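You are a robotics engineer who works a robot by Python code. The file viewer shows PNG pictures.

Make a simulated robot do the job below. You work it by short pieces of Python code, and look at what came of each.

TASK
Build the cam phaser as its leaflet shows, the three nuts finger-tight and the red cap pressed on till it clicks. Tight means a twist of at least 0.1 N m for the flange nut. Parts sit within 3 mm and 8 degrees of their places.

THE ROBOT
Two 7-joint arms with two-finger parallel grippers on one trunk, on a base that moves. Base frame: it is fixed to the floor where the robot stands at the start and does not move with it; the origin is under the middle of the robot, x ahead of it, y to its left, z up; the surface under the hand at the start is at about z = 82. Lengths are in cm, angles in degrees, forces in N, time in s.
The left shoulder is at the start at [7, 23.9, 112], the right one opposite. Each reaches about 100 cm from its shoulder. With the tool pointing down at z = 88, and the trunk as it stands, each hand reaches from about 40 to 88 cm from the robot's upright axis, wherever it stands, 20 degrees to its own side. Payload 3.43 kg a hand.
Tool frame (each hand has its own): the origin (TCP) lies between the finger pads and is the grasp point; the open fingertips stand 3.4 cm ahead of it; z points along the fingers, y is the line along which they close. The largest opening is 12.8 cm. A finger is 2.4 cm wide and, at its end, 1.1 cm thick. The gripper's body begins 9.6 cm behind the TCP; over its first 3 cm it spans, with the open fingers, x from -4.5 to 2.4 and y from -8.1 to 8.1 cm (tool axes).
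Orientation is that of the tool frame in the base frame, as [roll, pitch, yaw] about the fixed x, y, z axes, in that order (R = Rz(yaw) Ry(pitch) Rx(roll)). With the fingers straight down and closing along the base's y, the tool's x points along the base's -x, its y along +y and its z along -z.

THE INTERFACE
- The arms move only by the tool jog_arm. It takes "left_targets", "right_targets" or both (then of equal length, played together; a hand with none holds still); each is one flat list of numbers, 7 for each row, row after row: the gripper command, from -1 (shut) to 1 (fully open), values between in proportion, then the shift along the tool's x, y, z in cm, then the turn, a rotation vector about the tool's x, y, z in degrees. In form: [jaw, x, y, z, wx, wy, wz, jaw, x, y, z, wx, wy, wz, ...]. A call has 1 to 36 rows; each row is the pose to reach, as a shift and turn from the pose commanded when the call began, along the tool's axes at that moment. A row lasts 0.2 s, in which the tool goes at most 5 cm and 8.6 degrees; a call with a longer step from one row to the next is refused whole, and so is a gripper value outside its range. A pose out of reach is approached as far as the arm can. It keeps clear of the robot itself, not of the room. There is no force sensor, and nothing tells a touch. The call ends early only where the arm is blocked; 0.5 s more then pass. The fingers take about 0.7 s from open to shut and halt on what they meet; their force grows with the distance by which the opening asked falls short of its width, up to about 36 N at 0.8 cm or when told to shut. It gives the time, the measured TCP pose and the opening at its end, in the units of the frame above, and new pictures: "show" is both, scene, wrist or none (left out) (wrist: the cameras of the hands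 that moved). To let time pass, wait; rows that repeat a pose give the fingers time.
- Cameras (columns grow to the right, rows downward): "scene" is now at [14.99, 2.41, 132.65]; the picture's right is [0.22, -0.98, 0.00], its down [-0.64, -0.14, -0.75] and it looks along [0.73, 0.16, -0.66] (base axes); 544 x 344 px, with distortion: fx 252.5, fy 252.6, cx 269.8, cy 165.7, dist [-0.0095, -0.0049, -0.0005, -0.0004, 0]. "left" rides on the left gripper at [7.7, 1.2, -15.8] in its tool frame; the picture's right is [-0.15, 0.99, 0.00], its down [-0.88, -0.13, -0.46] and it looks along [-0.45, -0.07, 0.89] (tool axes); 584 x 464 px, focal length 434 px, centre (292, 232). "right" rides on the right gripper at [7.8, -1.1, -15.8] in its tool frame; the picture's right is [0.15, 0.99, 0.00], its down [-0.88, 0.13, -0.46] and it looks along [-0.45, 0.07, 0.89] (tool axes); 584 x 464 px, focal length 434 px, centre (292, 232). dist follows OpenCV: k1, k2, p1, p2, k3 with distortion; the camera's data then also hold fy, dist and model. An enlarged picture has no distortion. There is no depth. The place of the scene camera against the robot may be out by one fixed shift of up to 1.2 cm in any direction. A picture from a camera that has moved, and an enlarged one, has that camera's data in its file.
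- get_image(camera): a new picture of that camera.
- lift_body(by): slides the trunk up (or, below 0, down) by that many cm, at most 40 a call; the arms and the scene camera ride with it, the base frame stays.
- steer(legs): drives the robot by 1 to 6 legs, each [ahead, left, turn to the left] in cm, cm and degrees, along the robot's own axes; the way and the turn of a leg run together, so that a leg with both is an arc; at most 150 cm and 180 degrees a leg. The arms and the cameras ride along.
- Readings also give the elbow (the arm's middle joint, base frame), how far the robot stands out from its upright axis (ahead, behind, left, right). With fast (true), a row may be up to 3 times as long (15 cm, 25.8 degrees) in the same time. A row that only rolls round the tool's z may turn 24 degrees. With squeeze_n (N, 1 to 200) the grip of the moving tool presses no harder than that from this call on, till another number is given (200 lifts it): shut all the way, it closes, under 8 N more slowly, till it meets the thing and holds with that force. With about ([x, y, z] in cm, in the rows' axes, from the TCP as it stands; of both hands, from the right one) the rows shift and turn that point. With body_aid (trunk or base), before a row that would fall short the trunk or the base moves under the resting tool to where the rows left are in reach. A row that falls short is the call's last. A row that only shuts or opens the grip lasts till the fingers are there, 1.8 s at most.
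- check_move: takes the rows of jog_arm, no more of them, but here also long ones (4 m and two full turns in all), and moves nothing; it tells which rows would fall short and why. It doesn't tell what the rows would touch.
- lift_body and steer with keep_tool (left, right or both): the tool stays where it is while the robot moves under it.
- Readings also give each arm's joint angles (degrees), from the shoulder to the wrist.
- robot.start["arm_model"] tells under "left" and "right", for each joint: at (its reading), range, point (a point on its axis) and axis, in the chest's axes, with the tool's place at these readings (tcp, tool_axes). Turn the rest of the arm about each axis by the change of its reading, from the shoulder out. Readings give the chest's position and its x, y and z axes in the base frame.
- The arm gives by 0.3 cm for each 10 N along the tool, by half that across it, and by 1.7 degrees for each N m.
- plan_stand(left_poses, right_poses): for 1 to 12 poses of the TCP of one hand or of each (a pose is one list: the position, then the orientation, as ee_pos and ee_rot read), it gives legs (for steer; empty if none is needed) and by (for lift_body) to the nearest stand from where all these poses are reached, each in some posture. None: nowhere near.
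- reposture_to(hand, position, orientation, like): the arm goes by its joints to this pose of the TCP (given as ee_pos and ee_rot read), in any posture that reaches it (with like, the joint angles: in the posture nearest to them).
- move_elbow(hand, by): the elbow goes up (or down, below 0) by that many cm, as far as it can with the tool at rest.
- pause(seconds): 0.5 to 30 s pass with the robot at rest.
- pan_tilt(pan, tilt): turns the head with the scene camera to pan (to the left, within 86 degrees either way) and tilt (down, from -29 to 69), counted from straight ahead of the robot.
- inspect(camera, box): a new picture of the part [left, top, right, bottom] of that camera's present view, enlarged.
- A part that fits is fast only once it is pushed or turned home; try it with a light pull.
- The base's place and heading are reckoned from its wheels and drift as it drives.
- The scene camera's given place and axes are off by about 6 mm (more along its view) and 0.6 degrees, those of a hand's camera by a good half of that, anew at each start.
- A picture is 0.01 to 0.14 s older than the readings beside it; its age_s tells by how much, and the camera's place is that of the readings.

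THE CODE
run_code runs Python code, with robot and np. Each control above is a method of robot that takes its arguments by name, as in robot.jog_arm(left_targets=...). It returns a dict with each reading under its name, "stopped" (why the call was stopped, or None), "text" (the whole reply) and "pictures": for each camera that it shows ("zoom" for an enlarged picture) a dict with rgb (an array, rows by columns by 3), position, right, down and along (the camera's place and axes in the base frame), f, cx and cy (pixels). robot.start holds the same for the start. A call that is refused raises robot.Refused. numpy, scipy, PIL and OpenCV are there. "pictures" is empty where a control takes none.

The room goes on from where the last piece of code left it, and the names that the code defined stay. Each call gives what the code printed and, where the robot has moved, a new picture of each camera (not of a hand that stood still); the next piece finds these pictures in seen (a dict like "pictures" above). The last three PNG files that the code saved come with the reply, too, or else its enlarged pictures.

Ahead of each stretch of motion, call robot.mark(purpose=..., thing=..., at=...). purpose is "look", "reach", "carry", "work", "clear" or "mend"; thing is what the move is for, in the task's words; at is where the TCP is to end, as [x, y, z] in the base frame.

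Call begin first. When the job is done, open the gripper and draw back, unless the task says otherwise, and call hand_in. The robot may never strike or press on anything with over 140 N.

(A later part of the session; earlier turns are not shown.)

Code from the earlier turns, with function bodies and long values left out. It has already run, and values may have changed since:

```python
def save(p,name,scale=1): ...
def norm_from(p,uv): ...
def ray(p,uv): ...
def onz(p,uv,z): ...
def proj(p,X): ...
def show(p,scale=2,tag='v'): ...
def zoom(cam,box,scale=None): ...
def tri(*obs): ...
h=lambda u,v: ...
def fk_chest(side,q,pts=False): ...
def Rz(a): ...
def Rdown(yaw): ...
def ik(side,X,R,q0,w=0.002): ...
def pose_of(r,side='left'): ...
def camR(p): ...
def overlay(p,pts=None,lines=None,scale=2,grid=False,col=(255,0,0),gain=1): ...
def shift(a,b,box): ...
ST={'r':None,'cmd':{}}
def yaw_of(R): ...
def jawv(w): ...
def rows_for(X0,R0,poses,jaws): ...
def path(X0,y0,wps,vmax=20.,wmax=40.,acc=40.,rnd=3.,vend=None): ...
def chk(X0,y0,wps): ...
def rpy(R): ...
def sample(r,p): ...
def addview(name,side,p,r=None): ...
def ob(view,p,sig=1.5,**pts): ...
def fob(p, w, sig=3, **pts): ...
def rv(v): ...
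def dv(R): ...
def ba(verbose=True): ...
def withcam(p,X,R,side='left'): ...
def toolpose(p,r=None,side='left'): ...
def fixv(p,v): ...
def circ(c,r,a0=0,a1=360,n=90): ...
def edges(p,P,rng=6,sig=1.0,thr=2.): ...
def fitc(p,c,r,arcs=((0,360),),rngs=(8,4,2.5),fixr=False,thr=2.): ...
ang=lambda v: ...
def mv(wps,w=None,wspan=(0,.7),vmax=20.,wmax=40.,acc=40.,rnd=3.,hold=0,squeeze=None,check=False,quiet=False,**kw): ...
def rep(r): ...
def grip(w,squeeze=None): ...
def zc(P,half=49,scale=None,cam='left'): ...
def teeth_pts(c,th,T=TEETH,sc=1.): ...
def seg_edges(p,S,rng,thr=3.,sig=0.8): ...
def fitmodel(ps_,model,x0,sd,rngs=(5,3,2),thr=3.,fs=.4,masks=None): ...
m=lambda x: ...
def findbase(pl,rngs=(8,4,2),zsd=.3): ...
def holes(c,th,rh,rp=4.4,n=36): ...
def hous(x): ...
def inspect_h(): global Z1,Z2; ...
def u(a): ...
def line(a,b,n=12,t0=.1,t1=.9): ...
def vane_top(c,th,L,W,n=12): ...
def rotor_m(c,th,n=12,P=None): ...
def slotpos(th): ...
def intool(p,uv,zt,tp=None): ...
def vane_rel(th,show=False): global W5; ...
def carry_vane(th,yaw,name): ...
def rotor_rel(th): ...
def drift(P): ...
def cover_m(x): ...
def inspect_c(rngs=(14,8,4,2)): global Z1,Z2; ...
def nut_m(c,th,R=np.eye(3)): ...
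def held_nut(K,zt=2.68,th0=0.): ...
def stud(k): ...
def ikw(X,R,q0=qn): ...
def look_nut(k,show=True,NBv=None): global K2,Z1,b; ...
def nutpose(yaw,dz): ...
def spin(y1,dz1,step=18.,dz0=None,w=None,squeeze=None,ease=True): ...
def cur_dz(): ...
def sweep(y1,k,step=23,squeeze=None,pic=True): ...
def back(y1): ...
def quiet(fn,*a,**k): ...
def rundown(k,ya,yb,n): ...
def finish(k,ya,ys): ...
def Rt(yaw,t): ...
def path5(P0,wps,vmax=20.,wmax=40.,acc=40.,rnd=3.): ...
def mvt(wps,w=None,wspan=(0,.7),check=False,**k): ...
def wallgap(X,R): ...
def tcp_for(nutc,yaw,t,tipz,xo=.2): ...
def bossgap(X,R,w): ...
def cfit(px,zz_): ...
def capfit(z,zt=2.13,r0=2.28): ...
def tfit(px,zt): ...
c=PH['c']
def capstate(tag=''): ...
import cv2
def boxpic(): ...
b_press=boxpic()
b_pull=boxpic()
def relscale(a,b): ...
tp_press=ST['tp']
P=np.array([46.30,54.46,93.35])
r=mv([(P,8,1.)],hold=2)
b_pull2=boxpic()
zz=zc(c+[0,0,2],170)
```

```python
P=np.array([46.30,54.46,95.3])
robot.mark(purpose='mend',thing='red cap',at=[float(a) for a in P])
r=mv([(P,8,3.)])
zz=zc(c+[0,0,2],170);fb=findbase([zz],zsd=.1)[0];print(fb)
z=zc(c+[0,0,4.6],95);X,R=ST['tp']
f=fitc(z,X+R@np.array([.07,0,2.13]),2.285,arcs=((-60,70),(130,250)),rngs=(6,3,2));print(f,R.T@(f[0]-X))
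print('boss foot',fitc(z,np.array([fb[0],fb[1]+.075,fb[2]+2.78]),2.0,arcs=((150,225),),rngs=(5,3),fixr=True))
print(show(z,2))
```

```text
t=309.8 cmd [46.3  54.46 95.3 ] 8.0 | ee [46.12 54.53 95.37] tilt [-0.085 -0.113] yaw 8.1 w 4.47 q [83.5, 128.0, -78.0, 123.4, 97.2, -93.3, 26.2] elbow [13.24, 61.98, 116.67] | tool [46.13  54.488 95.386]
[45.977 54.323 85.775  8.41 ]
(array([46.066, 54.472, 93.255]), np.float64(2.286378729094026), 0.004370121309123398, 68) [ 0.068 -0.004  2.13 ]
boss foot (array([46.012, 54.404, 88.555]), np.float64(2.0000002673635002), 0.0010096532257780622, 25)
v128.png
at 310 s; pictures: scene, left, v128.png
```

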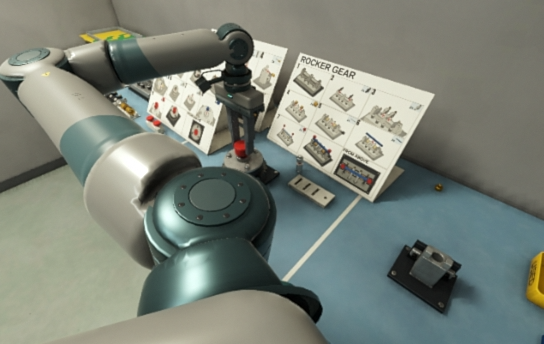

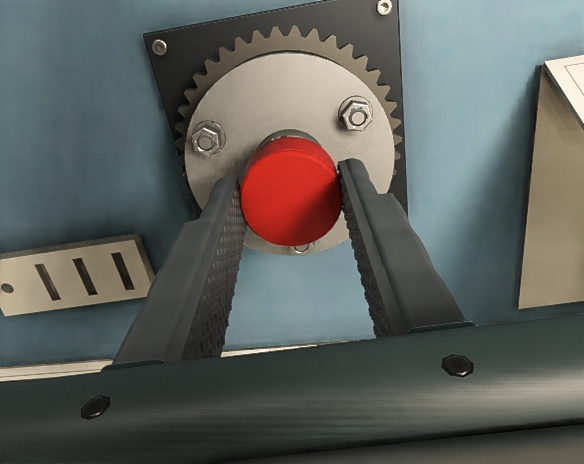

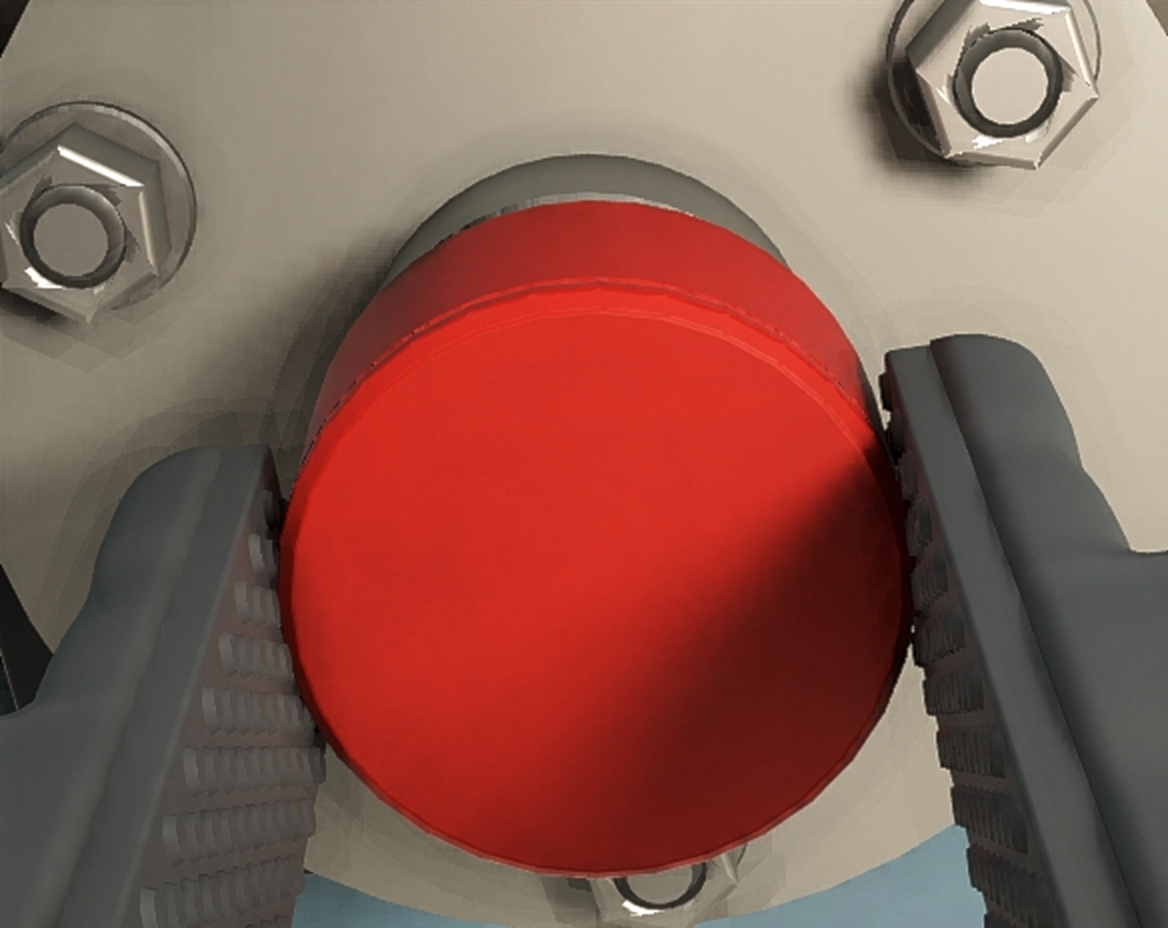

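```python
P=np.array([46.29,54.43,93.3]);P2=np.array([46.29,54.44,91.65])
robot.mark(purpose='work',thing='red cap',at=[float(a) for a in P2])
r=mv([(P,8,2.)])
e=ST['tp'][0]-P;print(e)
if e[2]<.2:
    r=mv([(P2,8,1.6)],hold=2)
    b_press2=boxpic();print(relscale(b_press,b_press2))
    z=capstate()
```

```text
t=311.4 cmd [46.29 54.43 93.3 ] 8.0 | ee [46.19 54.46 93.25] tilt [-0.085 -0.113] yaw 8.1 w 4.47 q [83.5, 128.2, -81.7, 123.9, 95.2, -90.3, 26.2] elbow [12.89, 62.25, 116.48] | tool [46.146 54.458 93.274]
[-0.144  0.028 -0.026]
t=313.1 cmd [46.29 54.44 91.65] 8.0 | ee [46.15 54.46 92.99] tilt [0.75 0.41] yaw 8.1 w 4.47 q [83.3, 128.3, -82.5, 124.0, 94.2, -89.0, 26.2] elbow [12.8, 61.65, 116.42] | tool [46.097 54.475 93.049]
[(np.int64(442), np.int64(141), np.float64(0.16), np.float64(0.34), 0.969), (np.int64(99), np.int64(196), np.float64(-0.83), np.float64(0.82), 0.973), None]
 base [46.037 54.401 85.856  8.442] tool-cmd [-0.193  0.035  1.399] cap (array([46.08 , 54.48 , 90.918]), np.float64(2.2951425022475194), 0.004449593937085439, 72) in tool [ 0.043 -0.004  2.13 ]
v129.png
at 313 s; pictures: scene, left, v129.png
```

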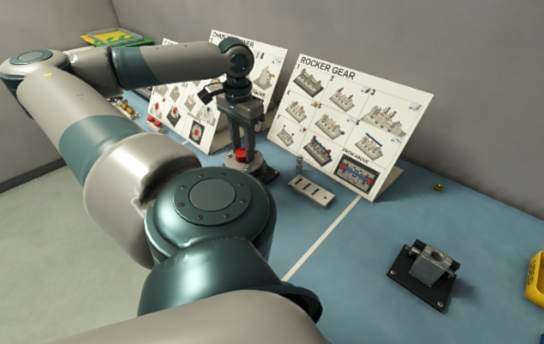

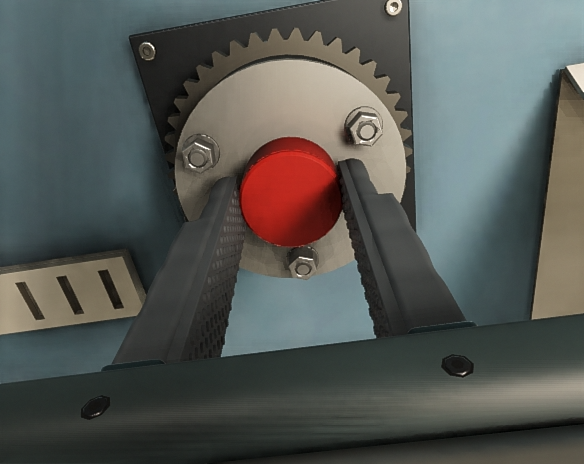

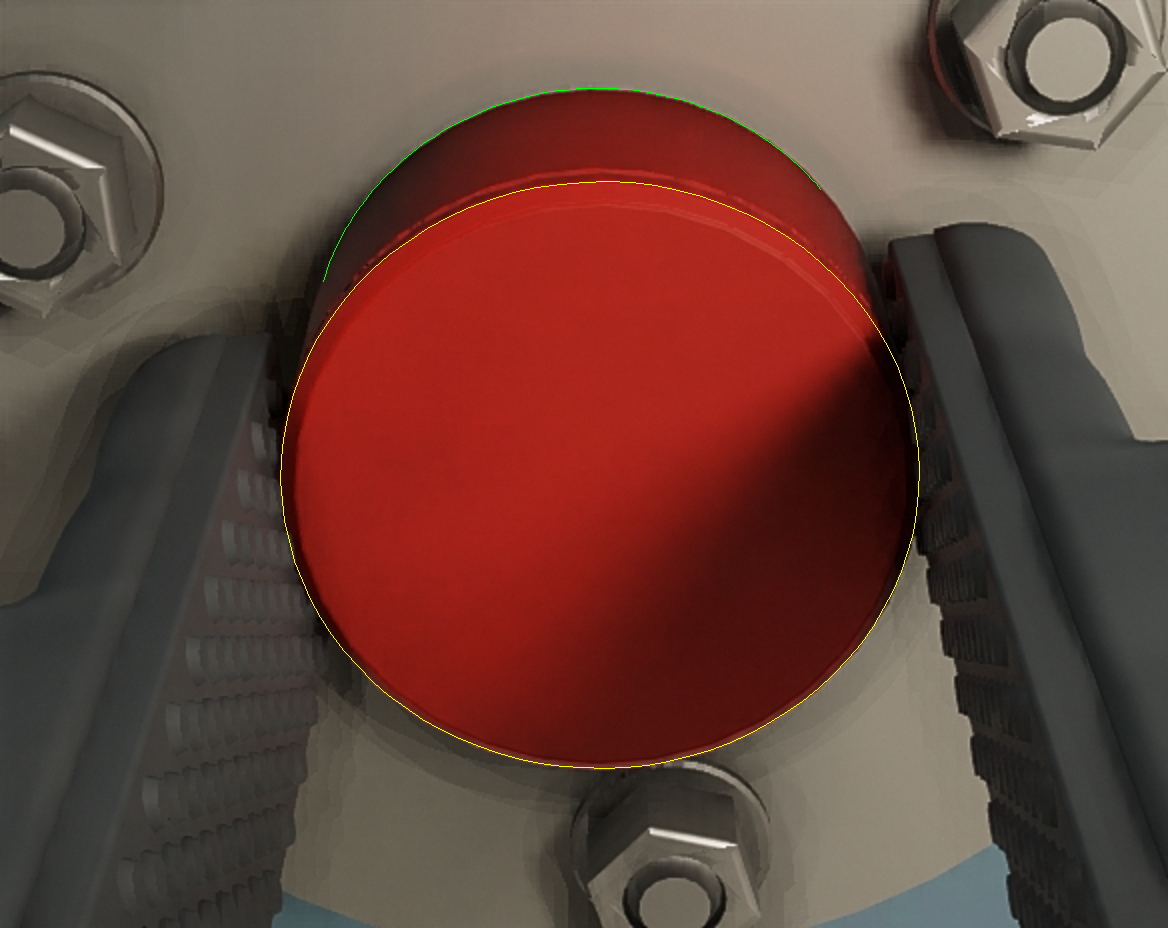

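```python
P=np.array([46.29,54.44,92.95])
robot.mark(purpose='work',thing='red cap',at=[46.29,54.44,93.6])
r=mv([(P,8,2.)])
r=grip(3.3,2)
b_neut=boxpic();print(relscale(b_press,b_neut))
```

```text
t=314.2 cmd [46.29 54.44 92.95] 8.0 | ee [46.17 54.47 92.99] tilt [0.184 0.127] yaw 8.0 w 4.47 q [82.8, 128.4, -81.2, 124.1, 95.2, -89.9, 26.4] elbow [12.87, 62.18, 116.07] | tool [46.168 54.488 92.947]
t=314.8 cmd [46.29 54.44 92.95] 8.0 | ee [46.18 54.48 92.99] tilt [0.085 0.113] yaw 8.0 w 4.55 q [82.7, 128.3, -81.2, 124.0, 95.3, -89.9, 26.4] elbow [12.97, 61.75, 116.34] | tool [46.166 54.473 92.999]
[(np.int64(442), np.int64(141), np.float64(-0.22), np.float64(0.72), 0.973), (np.int64(99), np.int64(196), np.float64(-0.78), np.float64(0.81), 0.974), None]
at 315 s; pictures: scene, 481_zoom.png
```

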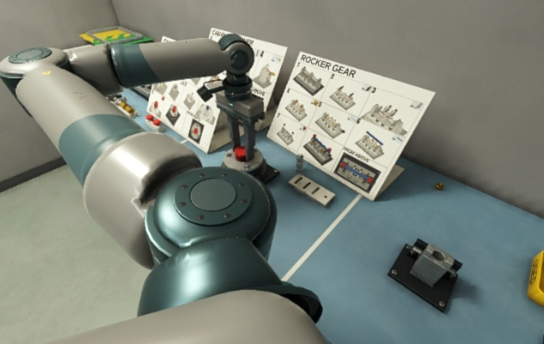

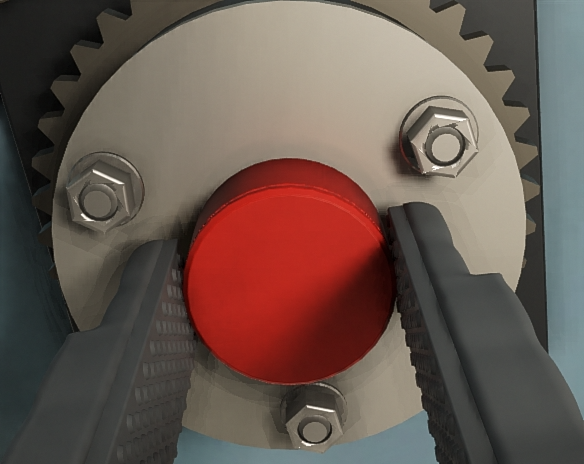

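```python
P=np.array([46.29,54.44,93.65])
r=mv([(P,8,1.)])
b_t=boxpic();print(relscale(b_press,b_t))
zz=zc(c+[0,0,2],170);fb=findbase([zz],zsd=.1)[0];print(fb)
z=zc(c+[0,0,4.6],95);X,R=ST['tp']
seat=np.array([fb[0]+.03,fb[1]+.075,fb[2]+5.10])
print(overlay(z,lines=[(circ(seat-[0,0,2.32],2.27,130,250),(0,255,0)),(circ(seat,2.29),(0,255,0)),(circ(X+R@np.array([.06,0,2.13]),2.29),(255,255,0))],scale=2))
```

```text
t=316.0 cmd [46.29 54.44 93.65] 8.0 | ee [46.02 54.41 93.56] tilt [-0.127  0.184] yaw 8.0 w 4.59 q [82.4, 128.3, -80.2, 124.0, 96.0, -90.6, 26.4] elbow [12.66, 61.95, 116.7] | tool [46.016 54.453 93.458]
[(np.int64(442), np.int64(141), np.float64(-3.7), np.float64(-3.22), 0.922), (np.int64(99), np.int64(196), np.float64(4.14), np.float64(-4.24), 0.909), None]
[45.969 54.371 85.753  8.441]
v130.png
at 316 s; pictures: scene, left, v130.png
```

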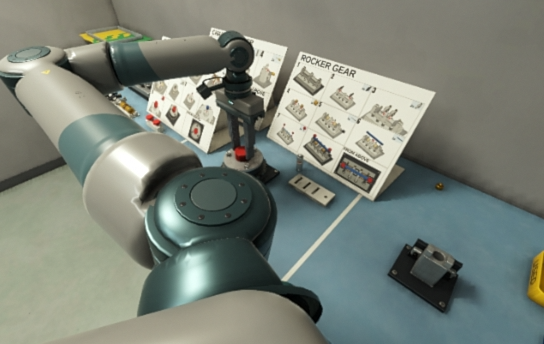

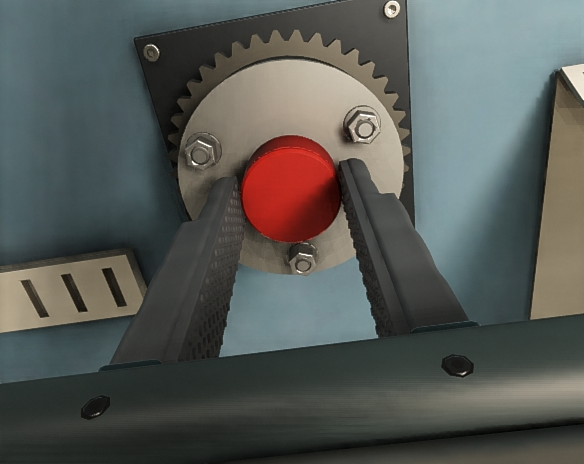

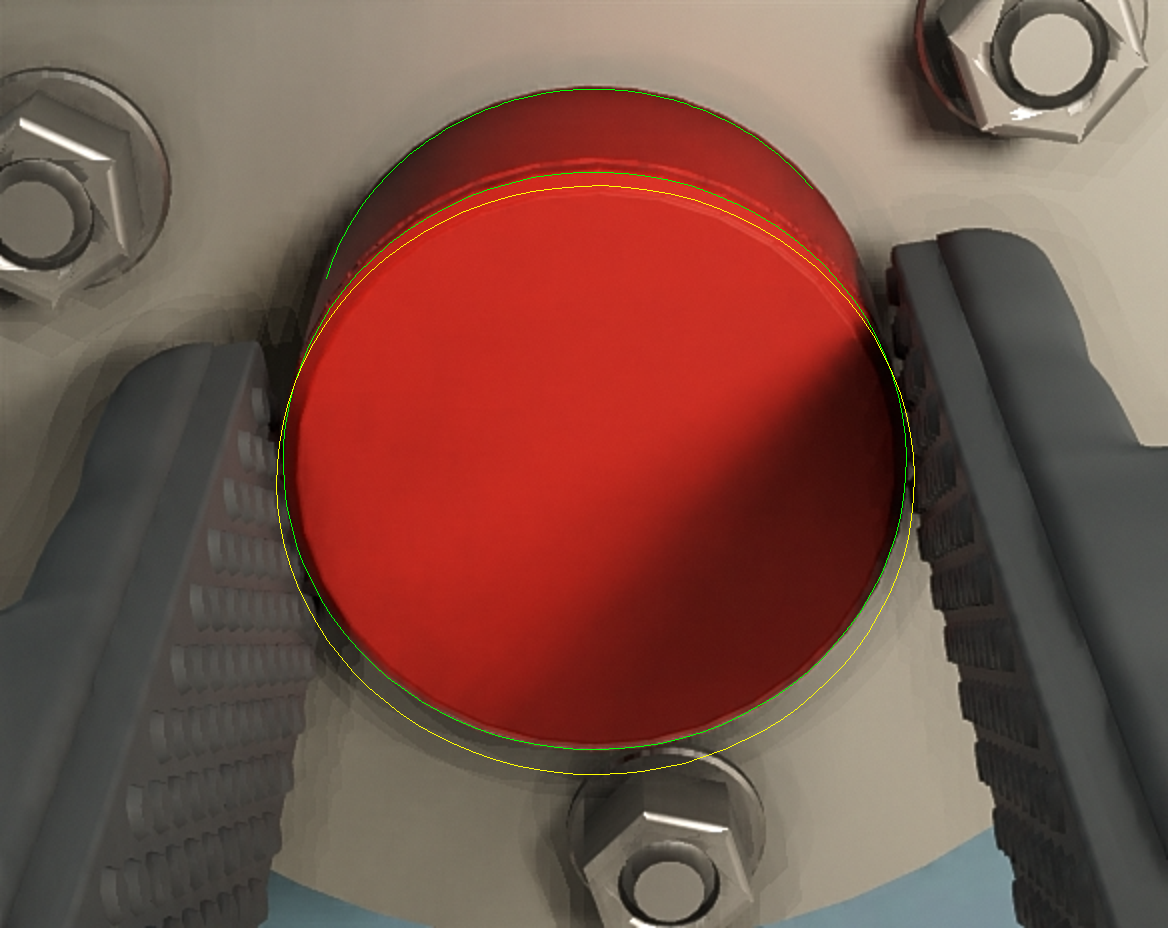

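```python
E=np.array([45.0,52.5,105.])
robot.mark(purpose='clear',thing='red cap',at=[float(a) for a in E])
r=grip(6.2)
wps=[((46.29,54.44,98),8,10),(E,8,14)]
n,t=mv(wps,w=10.,wspan=(.35,1),check=True);print(n,t)
if 'every row is in reach' in t:
    r=mv(wps,w=10.,wspan=(.35,1),squeeze=200)
z=zc(c+[0,0,2.5],120,2)
s=zoom('scene',[205,125,295,182],2)
```

```text
t=316.6 cmd [46.29 54.44 93.65] 8.0 | ee [46.28 54.45 93.69] tilt [-0.127  0.184] yaw 8.0 w 6.2 q [82.3, 128.1, -79.9, 123.7, 96.1, -90.8, 26.4] elbow [13.26, 62.17, 116.41] | tool [46.252 54.472 93.632]
7 every row is in reach
t=318.6 cmd [ 45.   52.5 105. ] 8.0 | ee [ 44.67  52.55 105.  ] tilt [-0.028  0.198] yaw 8.1 w 9.98 q [71.6, 130.5, -57.5, 123.3, 109.8, -98.4, 27.9] elbow [12.33, 60.91, 122.68] | tool [ 44.785  52.578 105.06 ]
v131.png
v132.png
at 319 s; pictures: scene, left, v131.png, v132.png
```

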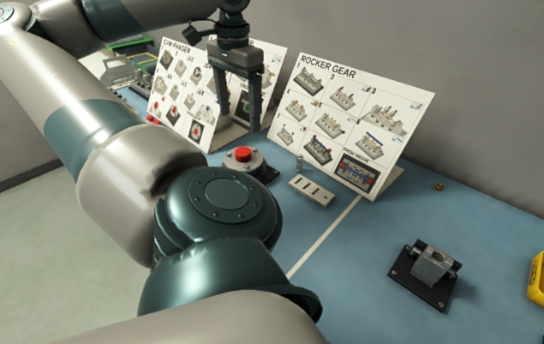

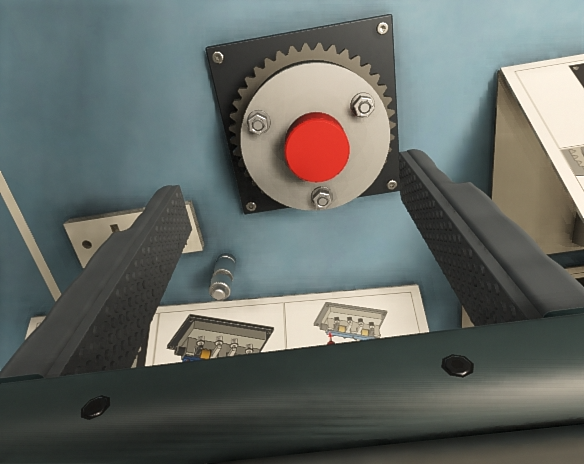

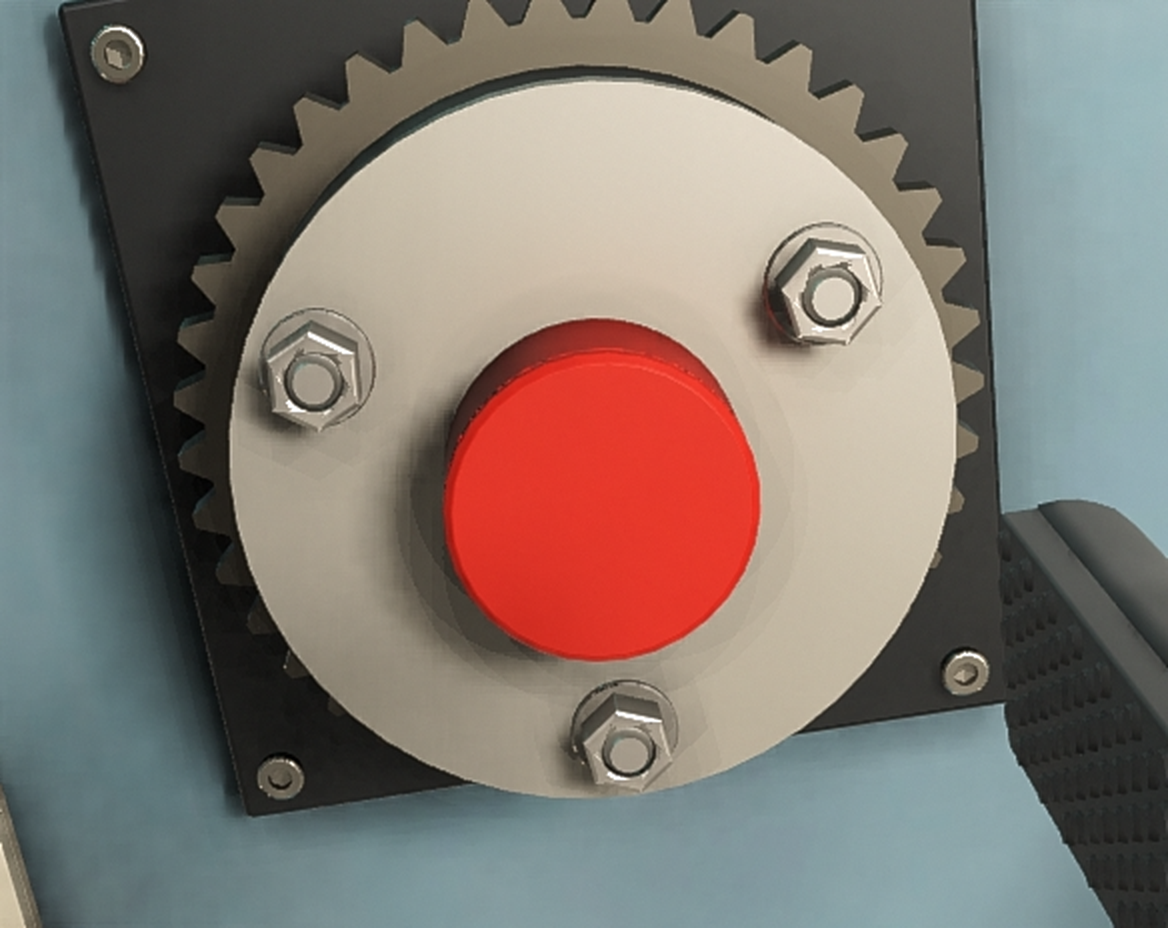

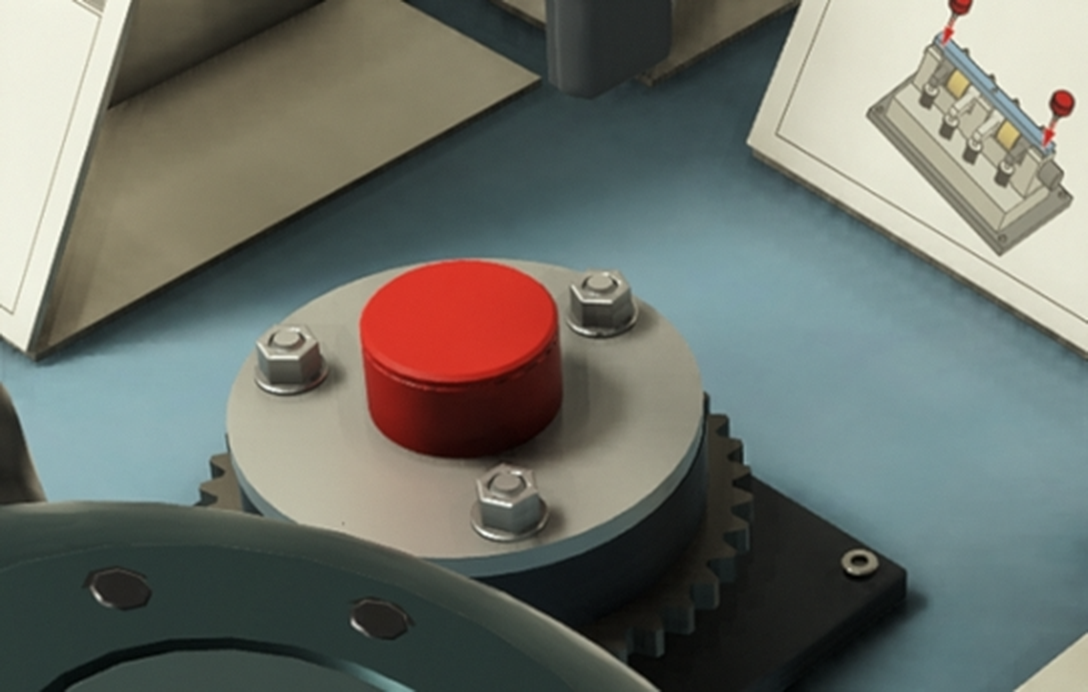

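```python
zz=zc(c+[0,0,1],130);fb=findbase([zz],zsd=.1)[0];print(fb)
z=zc(c+[0,0,4],55)
print('cap chamfer at seat height',fitc(z,np.array([fb[0]+.03,fb[1]+.075,fb[2]+5.10]),2.29,arcs=((-60,70),(130,250)),rngs=(6,3,2)))
print('cap foot',fitc(z,np.array([fb[0]+.03,fb[1]+.075,fb[2]+2.78]),2.27,arcs=((140,235),),rngs=(6,3,2),fixr=True))
s=zoom('scene',[135,35,245,160],2)
s=zoom('scene',[70,10,200,170],2)
```

```text
[46.085 54.405 85.757  8.389]
cap chamfer at seat height (array([46.108, 54.487, 90.857]), np.float64(2.289811512046275), 0.003474567361025249, 81)
cap foot (array([46.086, 54.489, 88.537]), np.float64(2.2700032696991124), 0.003401912297126497, 31)
v133.png
v134.png
at 319 s; pictures: v133.png, v134.png
```

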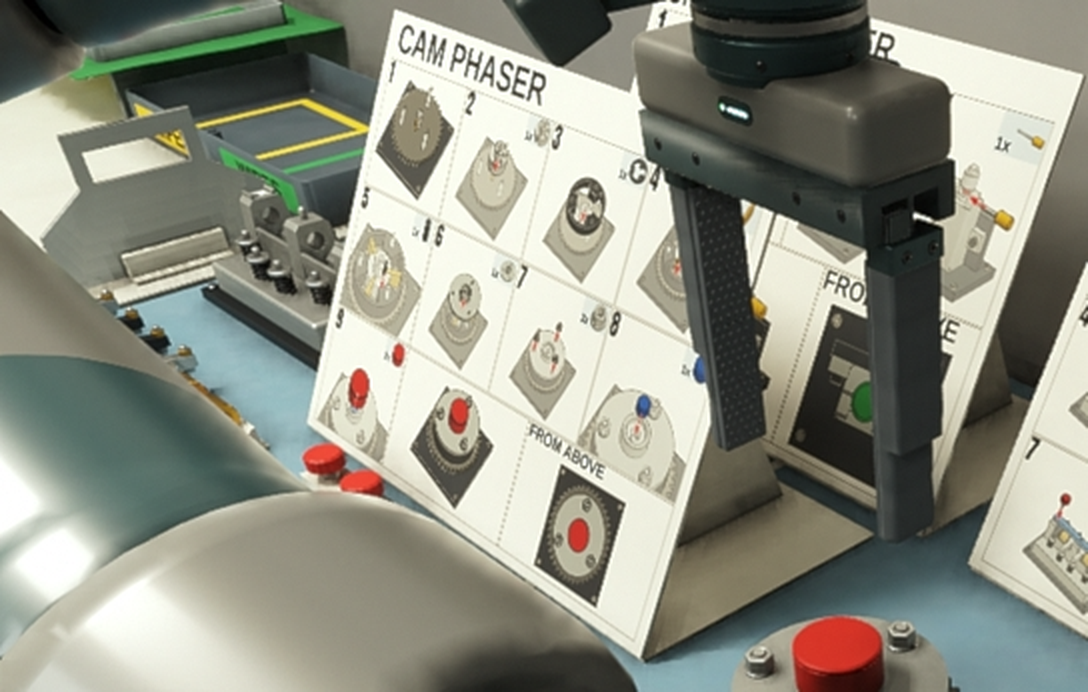

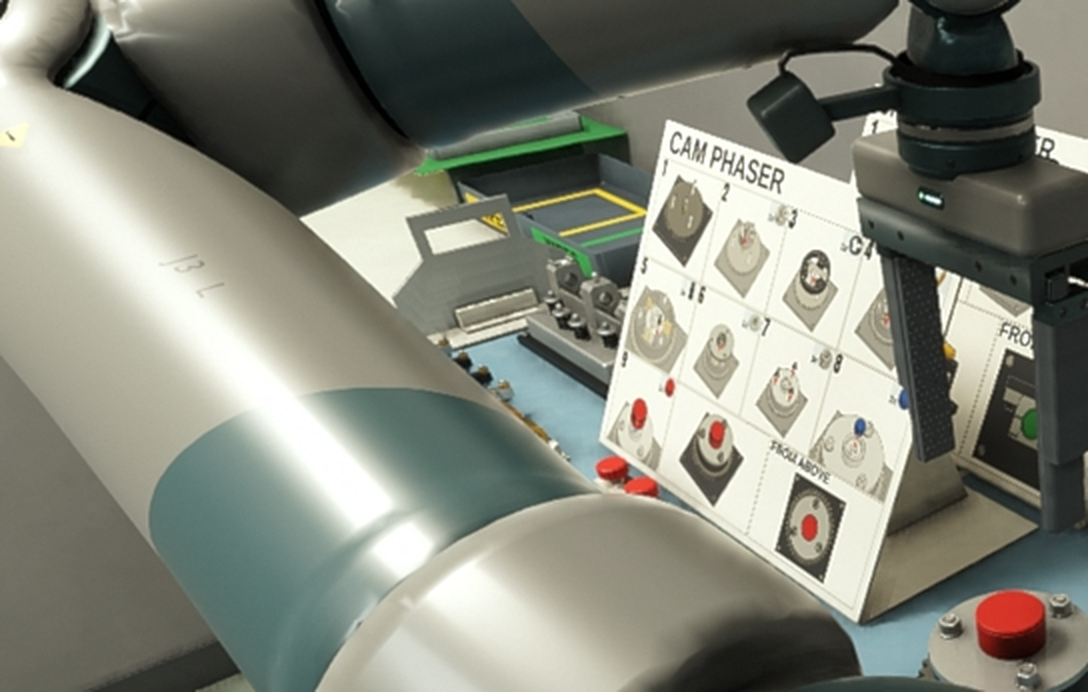

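Request:
hand_in()

```text
Handed in.
```

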